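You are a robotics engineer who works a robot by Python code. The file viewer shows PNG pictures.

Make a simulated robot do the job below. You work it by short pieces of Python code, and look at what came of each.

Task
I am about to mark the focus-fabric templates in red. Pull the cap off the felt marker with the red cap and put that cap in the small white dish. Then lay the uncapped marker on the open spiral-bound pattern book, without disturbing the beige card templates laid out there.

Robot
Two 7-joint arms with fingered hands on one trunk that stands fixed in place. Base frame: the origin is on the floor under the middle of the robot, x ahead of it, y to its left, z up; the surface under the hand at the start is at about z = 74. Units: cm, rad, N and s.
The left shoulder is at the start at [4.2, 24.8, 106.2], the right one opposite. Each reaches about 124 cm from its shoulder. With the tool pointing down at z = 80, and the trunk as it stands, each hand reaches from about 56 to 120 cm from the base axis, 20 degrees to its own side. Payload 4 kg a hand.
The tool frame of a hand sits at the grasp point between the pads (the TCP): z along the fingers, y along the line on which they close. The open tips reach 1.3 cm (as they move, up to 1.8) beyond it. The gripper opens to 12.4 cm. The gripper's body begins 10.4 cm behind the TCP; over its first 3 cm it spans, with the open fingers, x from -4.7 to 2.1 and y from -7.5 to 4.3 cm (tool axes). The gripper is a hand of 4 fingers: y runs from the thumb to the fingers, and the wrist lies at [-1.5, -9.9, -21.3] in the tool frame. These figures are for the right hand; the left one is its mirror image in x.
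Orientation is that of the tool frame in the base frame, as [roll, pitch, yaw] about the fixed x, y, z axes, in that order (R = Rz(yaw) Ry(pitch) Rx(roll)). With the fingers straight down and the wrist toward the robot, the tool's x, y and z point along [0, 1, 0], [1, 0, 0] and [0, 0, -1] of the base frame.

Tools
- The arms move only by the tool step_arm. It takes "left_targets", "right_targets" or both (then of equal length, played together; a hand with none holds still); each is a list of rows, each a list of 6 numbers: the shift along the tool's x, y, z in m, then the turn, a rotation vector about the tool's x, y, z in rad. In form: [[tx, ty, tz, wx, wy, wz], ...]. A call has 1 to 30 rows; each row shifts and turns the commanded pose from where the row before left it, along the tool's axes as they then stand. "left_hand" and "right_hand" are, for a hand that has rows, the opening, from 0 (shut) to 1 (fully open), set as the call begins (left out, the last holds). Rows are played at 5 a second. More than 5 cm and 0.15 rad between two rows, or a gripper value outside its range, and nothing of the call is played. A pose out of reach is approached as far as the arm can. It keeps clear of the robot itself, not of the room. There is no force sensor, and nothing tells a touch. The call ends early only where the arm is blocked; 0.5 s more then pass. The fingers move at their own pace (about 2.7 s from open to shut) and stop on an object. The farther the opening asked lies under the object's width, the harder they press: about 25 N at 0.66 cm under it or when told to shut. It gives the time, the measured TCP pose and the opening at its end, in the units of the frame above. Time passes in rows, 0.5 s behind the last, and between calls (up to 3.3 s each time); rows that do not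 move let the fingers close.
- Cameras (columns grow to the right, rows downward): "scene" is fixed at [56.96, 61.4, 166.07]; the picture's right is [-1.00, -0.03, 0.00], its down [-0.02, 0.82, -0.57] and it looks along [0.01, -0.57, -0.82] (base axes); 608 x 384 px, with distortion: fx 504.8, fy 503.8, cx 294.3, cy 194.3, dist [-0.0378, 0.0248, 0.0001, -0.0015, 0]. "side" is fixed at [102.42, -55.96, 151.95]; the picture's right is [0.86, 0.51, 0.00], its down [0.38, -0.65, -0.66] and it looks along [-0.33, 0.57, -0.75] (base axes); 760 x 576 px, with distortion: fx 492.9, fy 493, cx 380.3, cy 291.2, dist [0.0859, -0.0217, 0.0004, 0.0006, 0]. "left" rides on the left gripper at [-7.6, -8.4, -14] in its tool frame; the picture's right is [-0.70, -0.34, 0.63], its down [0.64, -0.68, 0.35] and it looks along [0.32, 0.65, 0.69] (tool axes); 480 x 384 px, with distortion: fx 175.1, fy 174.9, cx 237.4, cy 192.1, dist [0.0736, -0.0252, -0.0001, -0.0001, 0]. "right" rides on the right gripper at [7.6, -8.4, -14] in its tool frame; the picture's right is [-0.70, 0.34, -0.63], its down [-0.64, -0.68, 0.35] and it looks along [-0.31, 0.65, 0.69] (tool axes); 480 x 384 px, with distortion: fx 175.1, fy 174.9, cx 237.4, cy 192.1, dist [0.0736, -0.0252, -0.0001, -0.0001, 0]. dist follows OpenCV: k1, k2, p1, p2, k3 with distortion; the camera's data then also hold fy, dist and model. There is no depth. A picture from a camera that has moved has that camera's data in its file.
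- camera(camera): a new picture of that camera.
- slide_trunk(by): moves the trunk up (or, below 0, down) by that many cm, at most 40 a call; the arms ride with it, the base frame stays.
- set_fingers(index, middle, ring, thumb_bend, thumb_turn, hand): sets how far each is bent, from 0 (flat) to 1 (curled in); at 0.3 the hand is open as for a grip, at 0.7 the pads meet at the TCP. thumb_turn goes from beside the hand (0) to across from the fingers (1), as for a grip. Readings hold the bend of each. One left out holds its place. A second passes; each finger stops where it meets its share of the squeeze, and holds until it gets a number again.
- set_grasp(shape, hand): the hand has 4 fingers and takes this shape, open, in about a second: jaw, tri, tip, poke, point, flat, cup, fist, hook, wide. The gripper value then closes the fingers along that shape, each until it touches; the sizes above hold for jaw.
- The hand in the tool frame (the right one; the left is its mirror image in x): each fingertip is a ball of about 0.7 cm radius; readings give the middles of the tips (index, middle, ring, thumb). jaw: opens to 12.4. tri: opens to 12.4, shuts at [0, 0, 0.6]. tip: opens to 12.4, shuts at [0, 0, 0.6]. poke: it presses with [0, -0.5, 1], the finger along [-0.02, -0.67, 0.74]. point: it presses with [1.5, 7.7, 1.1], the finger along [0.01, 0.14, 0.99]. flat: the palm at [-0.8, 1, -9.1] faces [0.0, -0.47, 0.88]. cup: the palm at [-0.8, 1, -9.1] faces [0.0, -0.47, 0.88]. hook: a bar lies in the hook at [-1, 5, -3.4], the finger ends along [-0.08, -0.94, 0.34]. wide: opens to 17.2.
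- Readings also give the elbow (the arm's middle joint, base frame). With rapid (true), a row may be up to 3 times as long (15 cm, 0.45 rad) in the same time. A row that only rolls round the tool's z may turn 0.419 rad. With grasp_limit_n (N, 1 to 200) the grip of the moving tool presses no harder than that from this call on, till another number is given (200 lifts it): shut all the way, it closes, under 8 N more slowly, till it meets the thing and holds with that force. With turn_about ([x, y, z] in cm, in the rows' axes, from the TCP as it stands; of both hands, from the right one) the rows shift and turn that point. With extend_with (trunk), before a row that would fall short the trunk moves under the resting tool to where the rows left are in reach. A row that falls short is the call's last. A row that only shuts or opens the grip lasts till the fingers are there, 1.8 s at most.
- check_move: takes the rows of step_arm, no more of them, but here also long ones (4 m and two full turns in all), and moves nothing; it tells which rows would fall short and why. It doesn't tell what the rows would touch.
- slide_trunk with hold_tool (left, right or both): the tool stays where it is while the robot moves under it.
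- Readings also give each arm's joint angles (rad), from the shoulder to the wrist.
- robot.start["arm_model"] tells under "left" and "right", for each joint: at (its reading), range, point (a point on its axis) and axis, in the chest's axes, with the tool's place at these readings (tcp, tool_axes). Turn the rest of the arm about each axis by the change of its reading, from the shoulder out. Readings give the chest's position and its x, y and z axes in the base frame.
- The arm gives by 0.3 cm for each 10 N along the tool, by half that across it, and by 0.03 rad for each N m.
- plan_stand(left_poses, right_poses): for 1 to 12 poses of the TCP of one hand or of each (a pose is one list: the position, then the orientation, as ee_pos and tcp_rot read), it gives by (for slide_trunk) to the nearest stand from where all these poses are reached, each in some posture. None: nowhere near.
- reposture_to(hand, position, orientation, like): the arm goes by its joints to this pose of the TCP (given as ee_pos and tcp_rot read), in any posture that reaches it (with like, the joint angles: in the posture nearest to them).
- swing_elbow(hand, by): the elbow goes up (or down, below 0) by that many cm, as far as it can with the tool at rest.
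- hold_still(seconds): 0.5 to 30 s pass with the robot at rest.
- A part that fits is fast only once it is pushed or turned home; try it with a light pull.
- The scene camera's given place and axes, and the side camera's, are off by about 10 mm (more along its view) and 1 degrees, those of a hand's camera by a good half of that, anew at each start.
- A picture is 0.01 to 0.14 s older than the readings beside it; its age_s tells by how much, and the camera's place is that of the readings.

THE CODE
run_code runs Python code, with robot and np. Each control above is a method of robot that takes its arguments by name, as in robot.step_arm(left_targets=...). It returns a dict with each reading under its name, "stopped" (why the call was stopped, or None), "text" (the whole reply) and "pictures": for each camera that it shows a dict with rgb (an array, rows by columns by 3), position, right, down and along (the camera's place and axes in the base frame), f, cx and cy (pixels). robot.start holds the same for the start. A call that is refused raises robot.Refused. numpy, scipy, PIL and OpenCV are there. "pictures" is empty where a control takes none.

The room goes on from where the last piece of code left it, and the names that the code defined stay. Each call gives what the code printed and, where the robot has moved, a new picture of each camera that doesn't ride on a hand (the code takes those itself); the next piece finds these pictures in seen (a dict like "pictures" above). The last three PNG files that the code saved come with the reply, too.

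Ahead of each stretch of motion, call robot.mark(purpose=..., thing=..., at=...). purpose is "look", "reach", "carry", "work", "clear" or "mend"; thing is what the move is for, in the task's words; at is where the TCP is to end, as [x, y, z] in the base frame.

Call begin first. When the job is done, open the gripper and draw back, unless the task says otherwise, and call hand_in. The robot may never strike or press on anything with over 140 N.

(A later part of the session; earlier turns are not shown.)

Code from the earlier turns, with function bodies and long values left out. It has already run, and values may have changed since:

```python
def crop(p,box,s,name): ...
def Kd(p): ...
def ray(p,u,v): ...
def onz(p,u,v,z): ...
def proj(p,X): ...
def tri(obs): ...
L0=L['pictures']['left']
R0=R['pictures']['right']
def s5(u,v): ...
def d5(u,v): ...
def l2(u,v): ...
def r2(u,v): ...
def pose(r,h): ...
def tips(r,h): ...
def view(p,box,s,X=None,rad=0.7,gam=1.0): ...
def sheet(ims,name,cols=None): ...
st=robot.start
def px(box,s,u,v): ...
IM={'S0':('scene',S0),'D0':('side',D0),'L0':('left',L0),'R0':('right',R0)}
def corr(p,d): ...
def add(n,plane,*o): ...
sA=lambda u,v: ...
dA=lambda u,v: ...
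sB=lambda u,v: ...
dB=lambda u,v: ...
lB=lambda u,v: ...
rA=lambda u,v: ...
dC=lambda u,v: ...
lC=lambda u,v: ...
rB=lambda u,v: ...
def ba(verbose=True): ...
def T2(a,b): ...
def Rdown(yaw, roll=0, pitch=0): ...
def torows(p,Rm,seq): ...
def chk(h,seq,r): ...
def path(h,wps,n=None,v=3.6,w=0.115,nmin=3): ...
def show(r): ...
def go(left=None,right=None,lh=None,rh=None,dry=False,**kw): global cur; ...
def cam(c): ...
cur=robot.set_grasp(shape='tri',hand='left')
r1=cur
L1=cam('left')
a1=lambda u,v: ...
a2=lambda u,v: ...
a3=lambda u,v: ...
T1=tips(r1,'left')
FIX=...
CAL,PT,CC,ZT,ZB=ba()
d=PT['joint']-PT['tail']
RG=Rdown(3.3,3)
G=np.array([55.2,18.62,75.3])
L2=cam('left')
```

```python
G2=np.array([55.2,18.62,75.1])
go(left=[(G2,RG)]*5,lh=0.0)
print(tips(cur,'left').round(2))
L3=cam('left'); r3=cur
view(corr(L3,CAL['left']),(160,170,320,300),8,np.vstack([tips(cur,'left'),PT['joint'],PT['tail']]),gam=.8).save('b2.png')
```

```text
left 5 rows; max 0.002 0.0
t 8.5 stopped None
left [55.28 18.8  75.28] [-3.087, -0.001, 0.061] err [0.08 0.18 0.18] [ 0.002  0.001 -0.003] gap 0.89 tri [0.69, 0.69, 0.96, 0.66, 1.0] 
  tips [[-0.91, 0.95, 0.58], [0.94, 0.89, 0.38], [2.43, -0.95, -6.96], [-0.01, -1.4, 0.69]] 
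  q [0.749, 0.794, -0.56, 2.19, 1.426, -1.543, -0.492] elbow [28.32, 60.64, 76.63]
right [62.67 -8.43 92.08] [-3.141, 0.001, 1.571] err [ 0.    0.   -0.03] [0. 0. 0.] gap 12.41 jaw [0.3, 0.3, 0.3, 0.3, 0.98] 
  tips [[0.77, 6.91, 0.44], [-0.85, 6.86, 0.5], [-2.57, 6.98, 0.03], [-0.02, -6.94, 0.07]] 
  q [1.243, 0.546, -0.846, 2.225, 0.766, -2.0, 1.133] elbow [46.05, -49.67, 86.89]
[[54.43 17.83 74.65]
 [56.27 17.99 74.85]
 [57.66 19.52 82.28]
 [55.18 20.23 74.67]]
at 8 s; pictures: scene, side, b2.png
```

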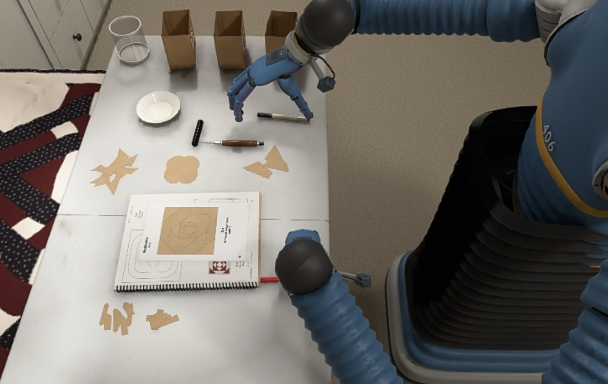

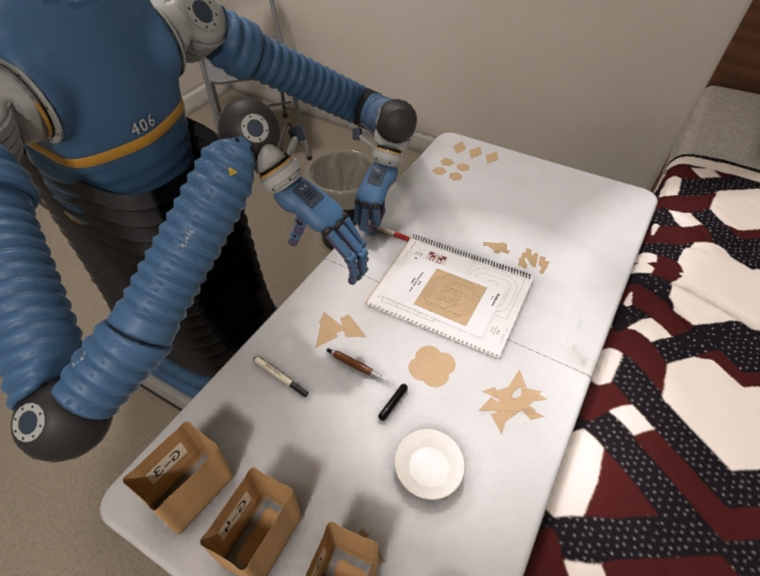

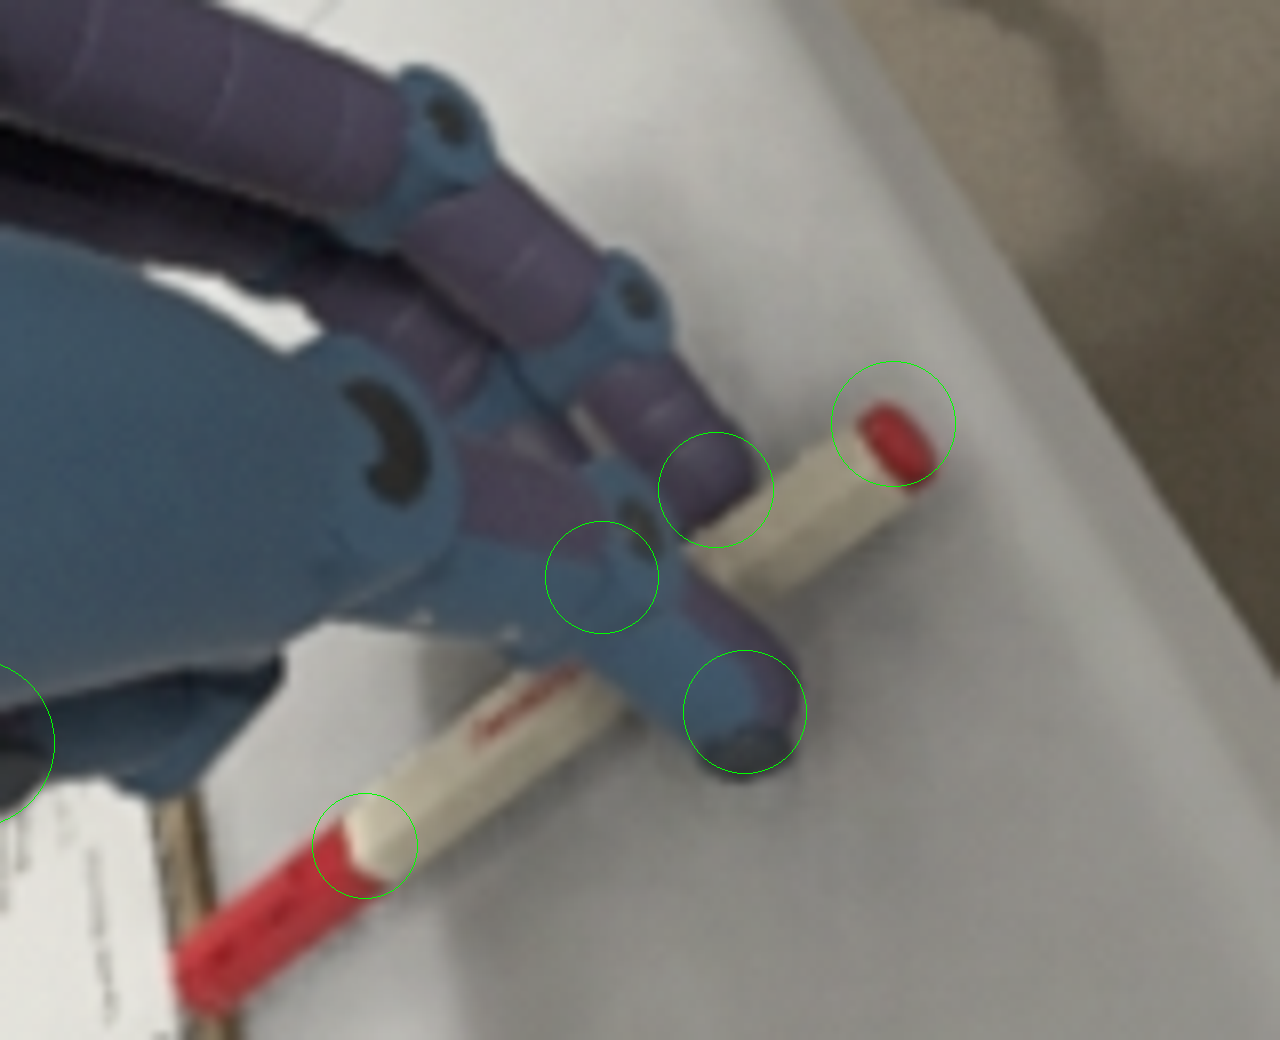

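```python
WL=np.array([58.,13,85]); RWL=Rdown(0,-10); RWR=Rdown(180,-14)
capc=WL+np.array([8.0,0,-0.55])
pre=capc-RWR[:,2]*6.0+np.array([1.0,0,0])
sl=path('left',[([55.2,18.5,79],RG),(WL,RWL)],n=18)
sr=path('right',[([67,-1,93],Rdown(140,-6)),(pre,RWR)],n=18)
go(left=sl,right=sr,dry=True)
robot.mark(purpose='reach',thing='red cap of the felt marker',at=pre.round(1).tolist())
cur=robot.set_grasp(shape='tri',hand='right')
robot.mark(purpose='carry',thing='felt marker, to where the right hand takes its red cap',at=WL.tolist())
go(left=sl,right=sr,rh=0.3)
L4=cam('left');R4=cam('right');r4=cur
sheet([view(corr(L4,CAL['left']),(100,130,340,340),4,np.vstack([tips(cur,'left'),tips(cur,'right')]),gam=.8),view(corr(R4,CAL['right']),(120,130,360,340),4,np.vstack([tips(cur,'left'),tips(cur,'right')]),gam=.8)],'c1.png')
```

```text
left 18 rows; max 0.011 0.035
right 18 rows; max 0.023 0.118
every row is in reach
left fingertips at the last pose, as now bent (base frame): [[57.1, 12.0, 84.8], [58.9, 12.0, 84.9], [60.4, 15.2, 91.9], [58.0, 14.3, 84.2]]
right fingertips at the last pose, as now bent (base frame): [[66.1, 18.3, 91.6], [67.8, 18.3, 91.6], [69.5, 18.3, 92.1], [66.9, 4.8, 88.7]]
left 18 rows; max 0.011 0.035
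right 18 rows; max 0.023 0.118
t 14.1 stopped None
left [58.07 13.06 85.2 ] [2.972, 0.005, 0.006] err [0.07 0.06 0.2 ] [ 0.005 -0.004 -0.007] gap 0.01 tri [0.71, 0.71, 0.99, 0.71, 1.0] 
  tips [[-0.9, 0.36, 0.51], [0.89, 0.07, 0.43], [2.43, -0.93, -7.45], [-0.09, -0.28, 0.67]] 
  q [0.867, 0.675, -0.49, 2.133, 1.593, -1.522, -0.469] elbow [33.78, 56.05, 76.75]
right [66.89 11.48 90.54] [2.9, -0.004, 3.137] err [-0.11 -0.07  0.27] [0.003 0.003 0.005] gap 3.88 tri [0.58, 0.58, 0.95, 0.57, 1.0] 
  tips [[0.88, 2.57, 0.49], [-0.91, 2.64, 0.51], [-2.42, -1.02, -6.73], [-0.02, -2.71, 0.62]] 
  q [1.251, 0.368, -0.894, 1.82, 1.501, -1.278, -0.33] elbow [49.07, -41.04, 85.29]
at 14 s; pictures: scene, side, c1.png
```

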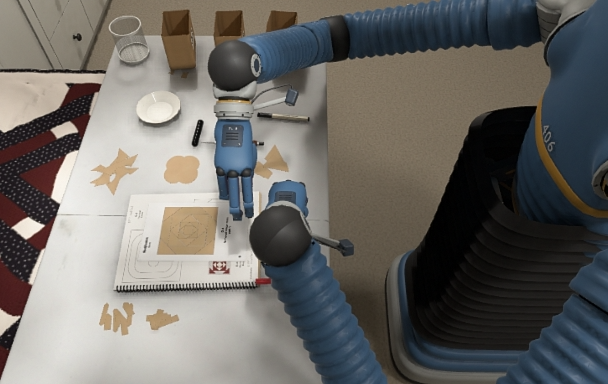

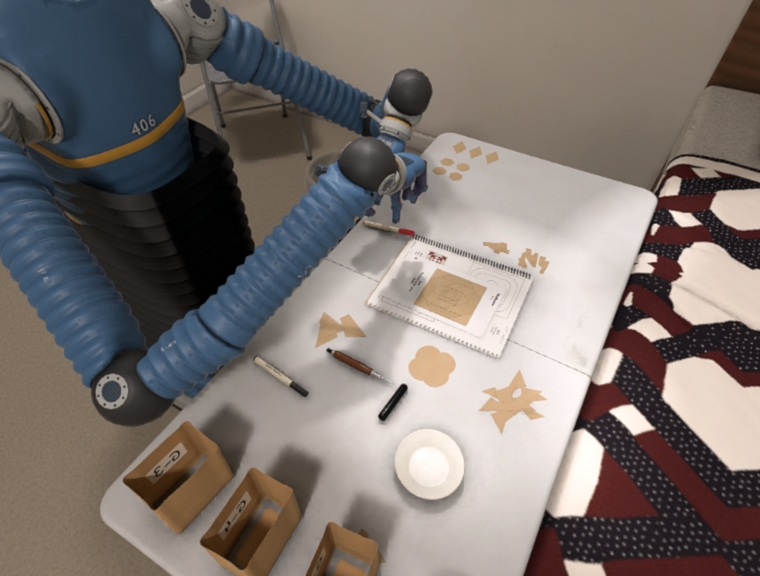

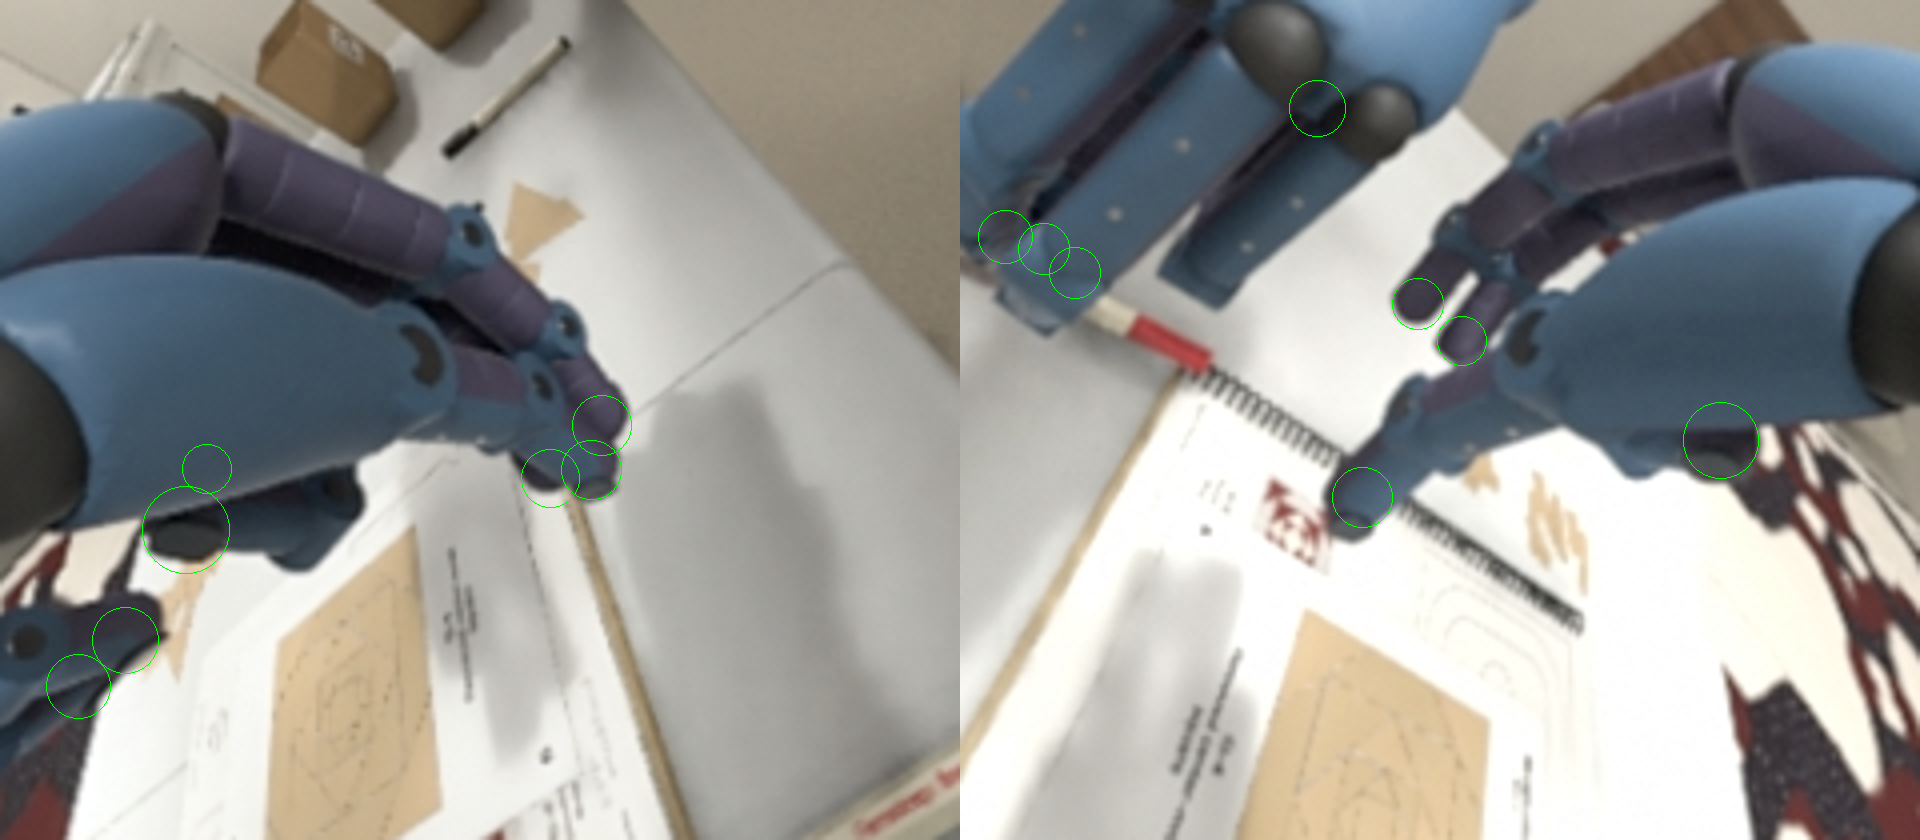

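```python
S4,D4=seen['scene'],seen['side']
sheet([view(S4,(235,262,295,300),16),view(D4,(355,212,435,250),12)],'d1.png')
view(L4,(230,290,420,384),8).save('d2.png')
view(R4,(130,180,230,250),12).save('d3.png')
```

```text
at 14 s; pictures: d1.png, d2.png, d3.png
```

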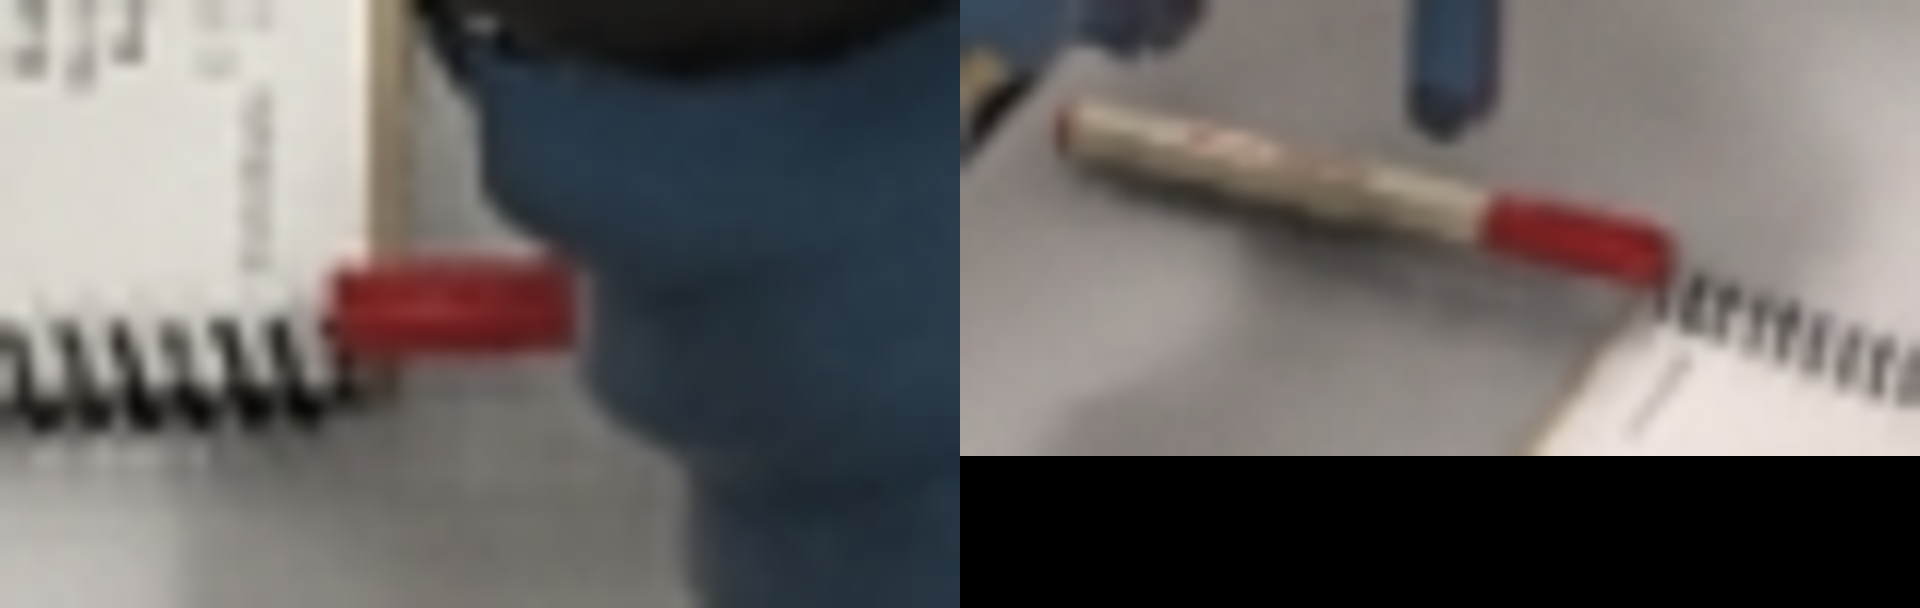

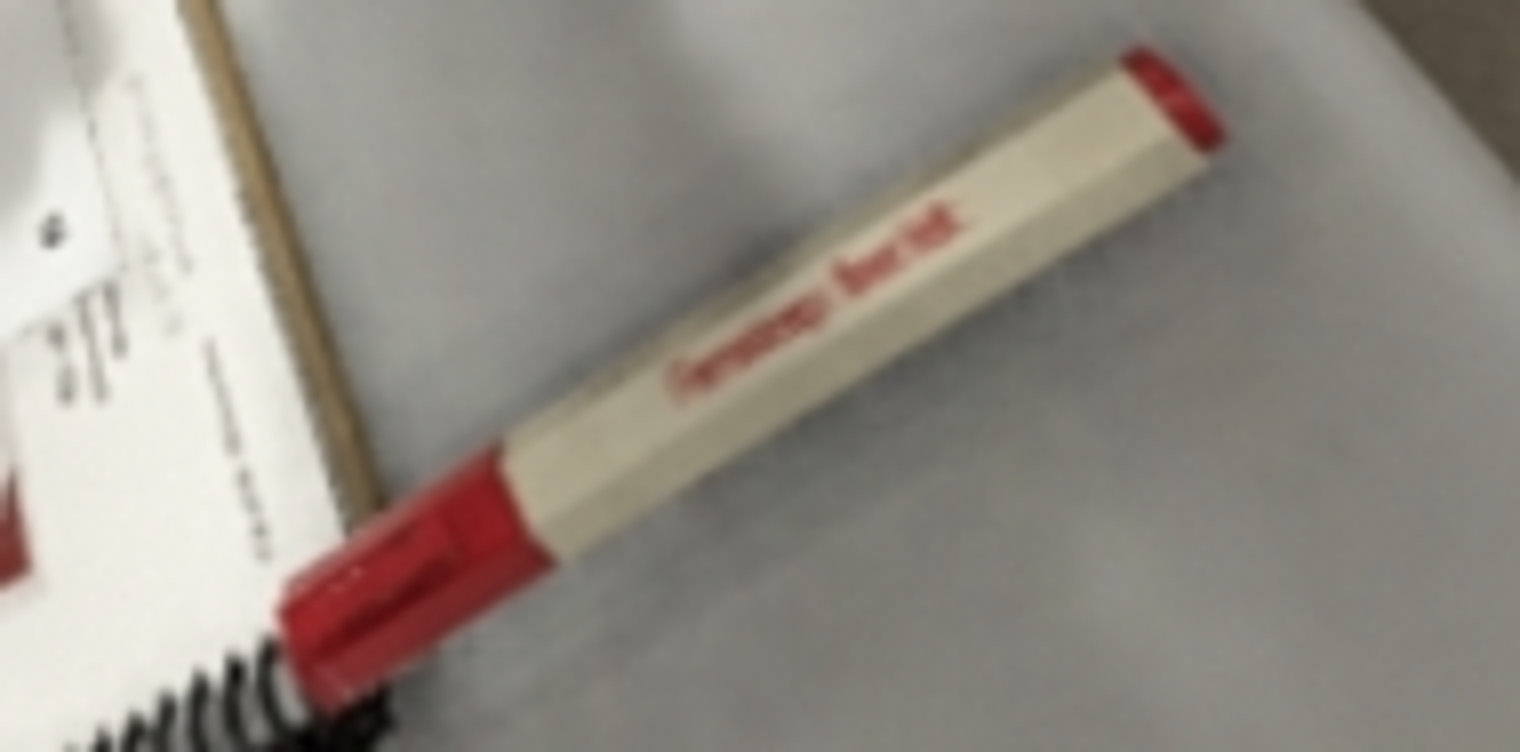

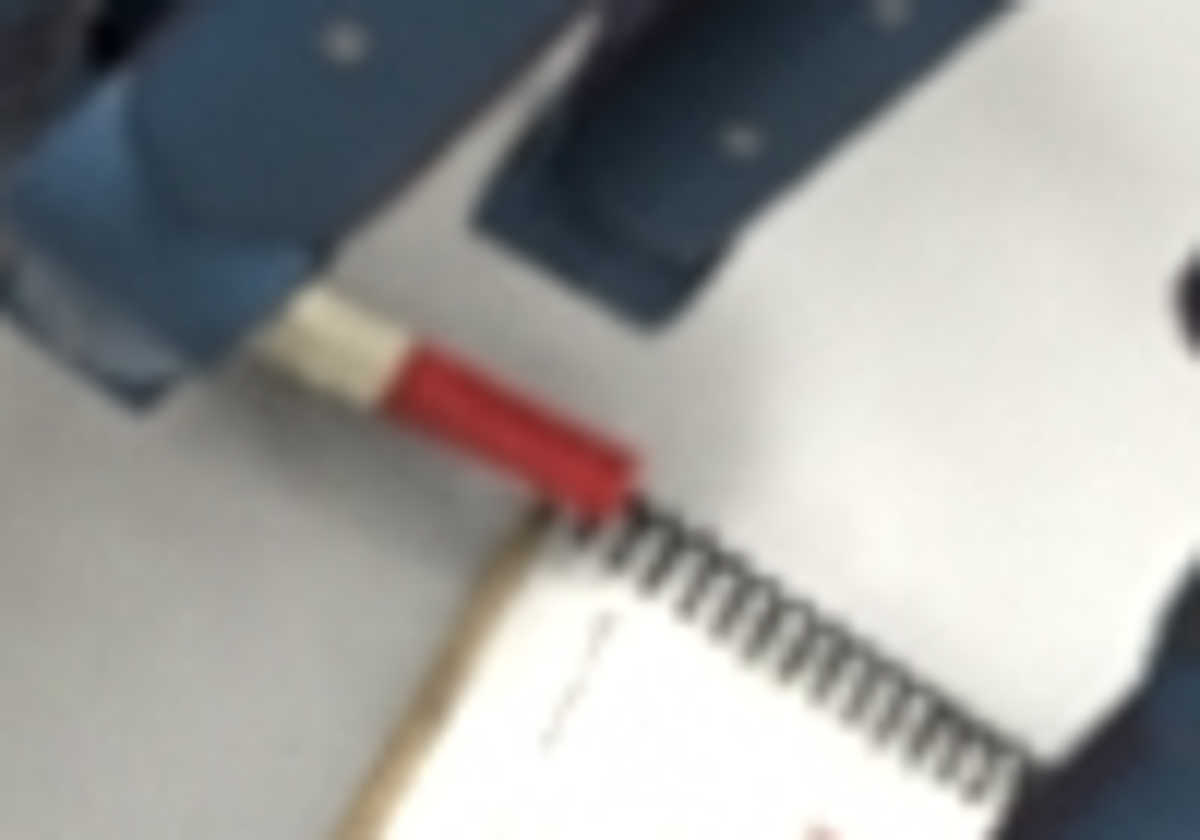

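```python
IM['L4']=('left',L4);IM['R4']=('right',R4)
s_=lambda u,v:('S0',px((235,262),16,u,v));d_=lambda u,v:('D0',px((355,212),12,u-960,v));l_=lambda u,v:('L4',px((230,290),8,u,v));r_=lambda u,v:('R4',px((130,180),12,u,v))
add('tail2',None,d_(1060,126),l_(1178,97))
add('joint2',None,s_(578,305),d_(1486,218),l_(530,502),r_(398,374))
add('end2',None,s_(330,312),d_(1668,260),l_(298,660),r_(622,492))
lc=lambda u,v:('L4',px((100,130),4,u,v)); rc=lambda u,v:('R4',px((120,130),4,u-960,v))
add('A','table',lc(516,181));add('B','table',lc(586,215));add('sqNR','book',lc(415,522));add('sqNL','book',lc(441,808),rc(1307,607));add('sqFR','book',lc(279,640));add('sqFL','book',rc(1490,718))
T4=tips(r4,'right')
FIX+=[('R4',px((120,130),4,1418-960,298),T4[0],1.2),('R4',px((120,130),4,1462-960,340),T4[1],1.2),('R4',px((120,130),4,1358-960,500),T4[3],2)]
CAL,PT,CC,ZT,ZB=ba()
for a,b in(('tail2','joint2'),('joint2','end2'),('tail2','end2')):
    d=PT[b]-PT[a];print(np.linalg.norm(d),np.degrees(np.arctan2(d[1],d[0])),np.degrees(np.arcsin(d[2]/np.linalg.norm(d))))
print(tips(r3,'left'), r3['text'])
```

```text
rms 0.9111856484295981 max 9.13643966123928 table 74.06204660172395 0.09739440240364301 book 74.9386423614711 0.09398831143633607
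scene [ 0.229  0.059  0.594 -0.006 -0.002  0.002]
side [-0.922 -0.819  0.512 -0.004  0.002 -0.   ]
left [ 4.25e-01 -5.24e-01  1.13e+00  2.00e-03  1.00e-03  0.00e+00]
right [-0.435  0.599  0.106  0.01   0.003  0.004]
sqNL [74.62 14.02 74.93] [0.08 0.07 0.09]
sqFL [85.91 14.36 74.94] [0.11 0.09 0.1 ]
sqFR [86.25  2.93 74.94] [0.11 0.1  0.1 ]
sqNR [74.93  2.59 74.95] [0.09 0.08 0.1 ]
A [ 63.54 -15.75  74.06] [0.09 0.1  0.1 ]
B [59.95 -7.8  74.08] [0.07 0.08 0.1 ]
C [70.53 -8.63 74.06] [0.09 0.09 0.1 ]
D [64.55 -5.79 74.08] [0.08 0.09 0.1 ]
E [98.5  -0.51 74.05] [0.14 0.13 0.1 ]
F [100.18 -14.    74.07] [0.16 0.14 0.1 ]
G [ 95.33 -12.04  74.08] [0.14 0.14 0.11]
H [94.36 -8.2  74.05] [0.15 0.13 0.1 ]
clover [84.4  -8.04 74.03] [0.12 0.12 0.11]
h1 [63.76 46.93 74.06] [0.11 0.12 0.1 ]
h2 [63.76 51.57 74.06] [0.12 0.14 0.1 ]
h3 [59.03 46.97 74.06] [0.11 0.12 0.1 ]
h4 [59.04 51.58 74.06] [0.11 0.13 0.1 ]
d1 [68.72 59.46 74.06] [0.14 0.17 0.1 ]
d2 [63.9  59.46 74.06] [0.13 0.16 0.1 ]
d3 [59.1  59.41 74.07] [0.13 0.16 0.11]
joint [61.24 19.05 74.71] [0.07 0.06 0.11]
tail [51.99 18.47 74.76] [0.07 0.07 0.13]
bookNR [66.41 -1.68 74.91] [0.1  0.1  0.13]
bj [ 64.8  -24.49  74.8 ] [0.11 0.13 0.14]
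tail2 [52.89 18.84 74.72] [0.08 0.07 0.15]
joint2 [61.91 19.83 75.59] [0.07 0.06 0.11]
end2 [65.56 20.28 75.95] [0.07 0.07 0.11]
9.119388611525315 6.278761718807435 5.4884462999638535
3.6981496995954517 6.92917732474314 5.645375585844597
12.817360506080144 6.466384477614732 5.5337966615842955
[[54.42822124 17.82933168 74.64811714]
 [56.27158987 17.99100564 74.85294301]
 [57.66381492 19.51546177 82.28389469]
 [55.18311491 20.23232217 74.66741003]] clock: 8.5
left_ee_pos: [55.28, 18.8, 75.28]
left_tcp_rot: [-3.087, -0.001, 0.061]
left_finger_gap: 0.89
left_shape: tri
left_bend: [0.69, 0.69, 0.96, 0.66, 1.0]
left_fingertips: [[-0.91, 0.95, 0.58], [0.94, 0.89, 0.38], [2.43, -0.95, -6.96], [-0.01, -1.4, 0.69]]
left_joint angles: [0.749, 0.794, -0.56, 2.19, 1.426, -1.543, -0.492]
left_elbow: [28.32, 60.64, 76.63]
right_ee_pos: [62.67, -8.43, 92.08]
right_tcp_rot: [-3.141, 0.001, 1.571]
right_finger_gap: 12.41
right_shape: jaw
right_bend: [0.3, 0.3, 0.3, 0.3, 0.98]
right_fingertips: [[0.77, 6.91, 0.44], [-0.85, 6.86, 0.5], [-2.57, 6.98, 0.03], [-0.02, -6.94, 0.07]]
right_joint angles: [1.243, 0.546, -0.846, 2.225, 0.766, -2.0, 1.133]
right_elbow: [46.05, -49.67, 86.89]
left joints allow a turn about the tool's z of: [2.967, -1.745]
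trunk travel left (down, up): [-22.5, 25.3]
chest position: [0.74, 0.15, 106.61]
chest axes: [[0.9874, -0.0001, -0.158], [-0.0001, 1.0, -0.001], [0.158, 0.001, 0.9874]]
at 14 s; pictures: none, as the robot has not moved
```

```python
def toolray(p,r,h,u,v):
    o,d=ray(corr(p,CAL[h]),u,v); t,Rm=pose(r,h); return Rm.T@(o-t),Rm.T@d
def onax(od,i,val):
    o,d=od; return (o+d*(val-o[i])/d[i]).round(2)
b=lambda u,v:px((160,170),8,u,v)
for n,uv in dict(tail=(900,447),joint=(366,850),end=(195,985)).items():
    od=toolray(L3,r3,'left',*b(*uv)); print(n,[onax(od,1,y) for y in(-.35,-.24,-.1)])
for n,uv,x in [('DIP',(637,298),-1.6),('PIP',(450,118),-1.7),('itip',(705,480),-.9),('thIP',(640,525),-.75),('thMCP',(395,450),-1.0),('thtip',(745,712),0),('thnail',(745,752),0)]:
    print(n,onax(toolray(L3,r3,'left',*b(*uv)),0,x))
t,Rm=pose(r3,'left')
print('marker before in that tool frame',Rm.T@(PT['tail']-t),Rm.T@(PT['joint']-t))
sheet([view(L2,(200,200,290,290),10,gam=.7),view(L3,(200,200,290,290),10,gam=.7)],'e1.png')
view(R4,(0,0,480,384),3,gam=.8).save('e2.png')
```

```text
tail [array([-3.35, -0.35,  0.1 ]), array([-3.28, -0.24,  0.32]), array([-3.19, -0.1 ,  0.59])]
joint [array([ 5.19, -0.35, -0.23]), array([ 5.39, -0.24, -0.02]), array([ 5.66, -0.1 ,  0.25])]
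end [array([ 8.54, -0.35, -0.27]), array([ 8.81, -0.24, -0.07]), array([ 9.14, -0.1 ,  0.2 ])]
DIP [-1.6   3.03 -0.59]
PIP [-1.7   4.81 -3.28]
itip [-0.9   1.01  0.39]
thIP [-0.75  0.14 -1.19]
thMCP [-1.   -0.06 -5.06]
thtip [-0.   -1.44  0.66]
thnail [ 0.   -1.93  0.32]
marker before in that tool frame [-3.30890358  0.15319057  0.50977358] [5.96194947 0.145945   0.56543689]
at 14 s; pictures: e1.png, e2.png
```

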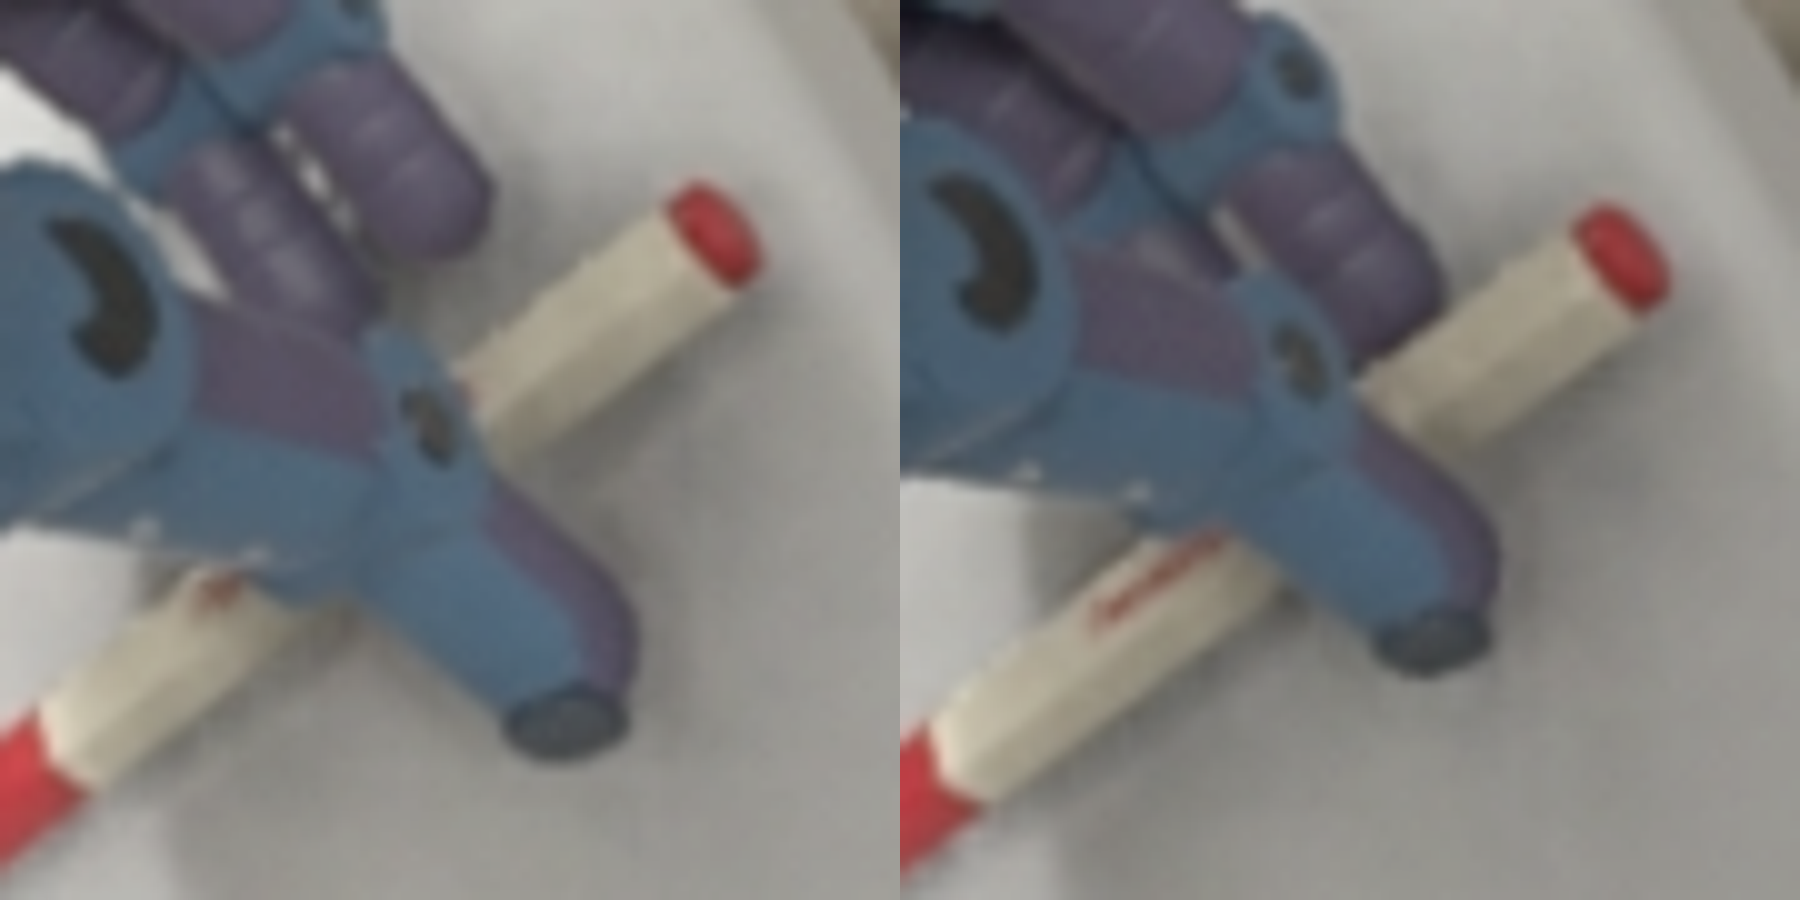

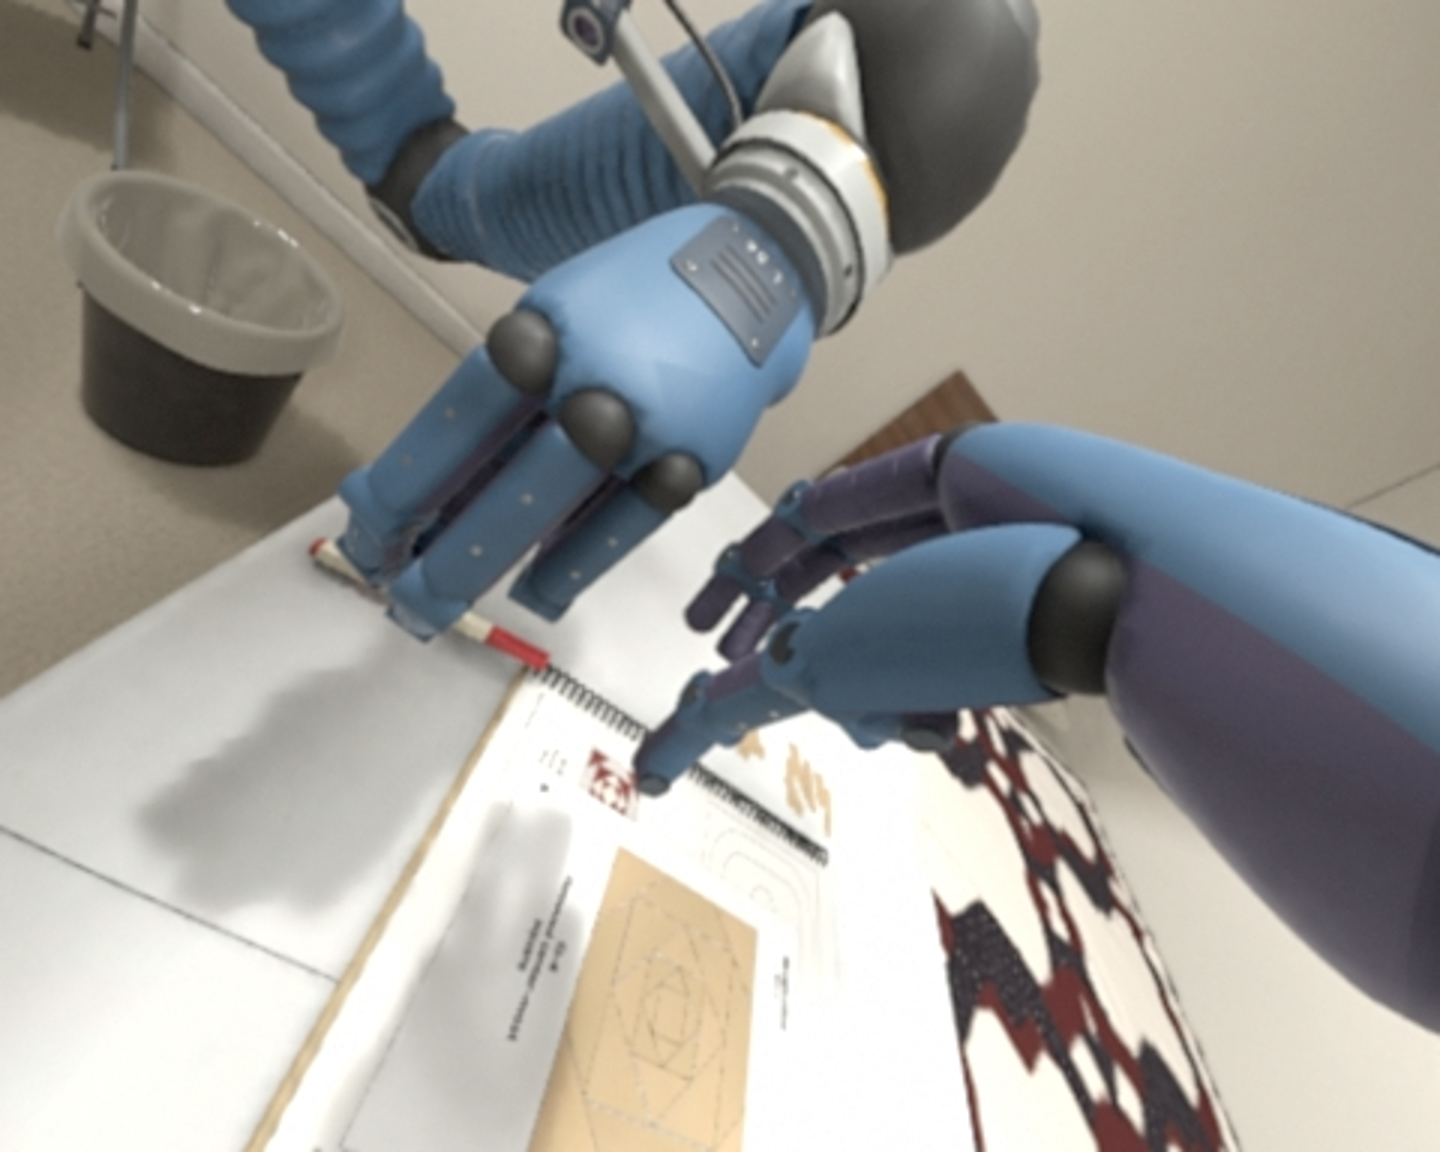

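```python
t,Rm=pose(st,'right')
for n,a,b_ in [('thIP',(670,320),(222,632)),('thMCP',(607,220),(425,472)),('iDIP',(148,266),(433,35)),('thtip',(714,364),(140,752))]:
    X,e=tri([(CC['S0'],*px((220,70),8,*a)),(CC['R0'],*px((170,160),5,*b_))]); print(n,(Rm.T@(X-t)).round(2),e)
Rc=corr(R4,CAL['right']); t4,R4m=pose(r4,'right')
sheet([view(R0,(170,130,340,340),5,gam=.8),view(R4,(190,130,360,340),5,gam=.8)],'f1.png')
sheet([view(L0,(140,130,310,360),5,gam=.7),view(L4,(120,130,290,340),5,gam=.7)],'f2.png')
sheet([view(D4,(350,130,450,230),8,gam=.7),view(S4,(205,140,325,240),8,gam=.7)],'f3.png')
```

```text
thIP [ 0.78 -5.82 -2.08] [0.09, 0.09]
thMCP [ 1.2  -4.27 -5.78] [0.09, 0.09]
iDIP [ 1.3   6.55 -3.1 ] [0.85, 0.85]
thtip [-0.17 -6.99  0.43] [0.14, 0.14]
at 14 s; pictures: f1.png, f2.png, f3.png
```

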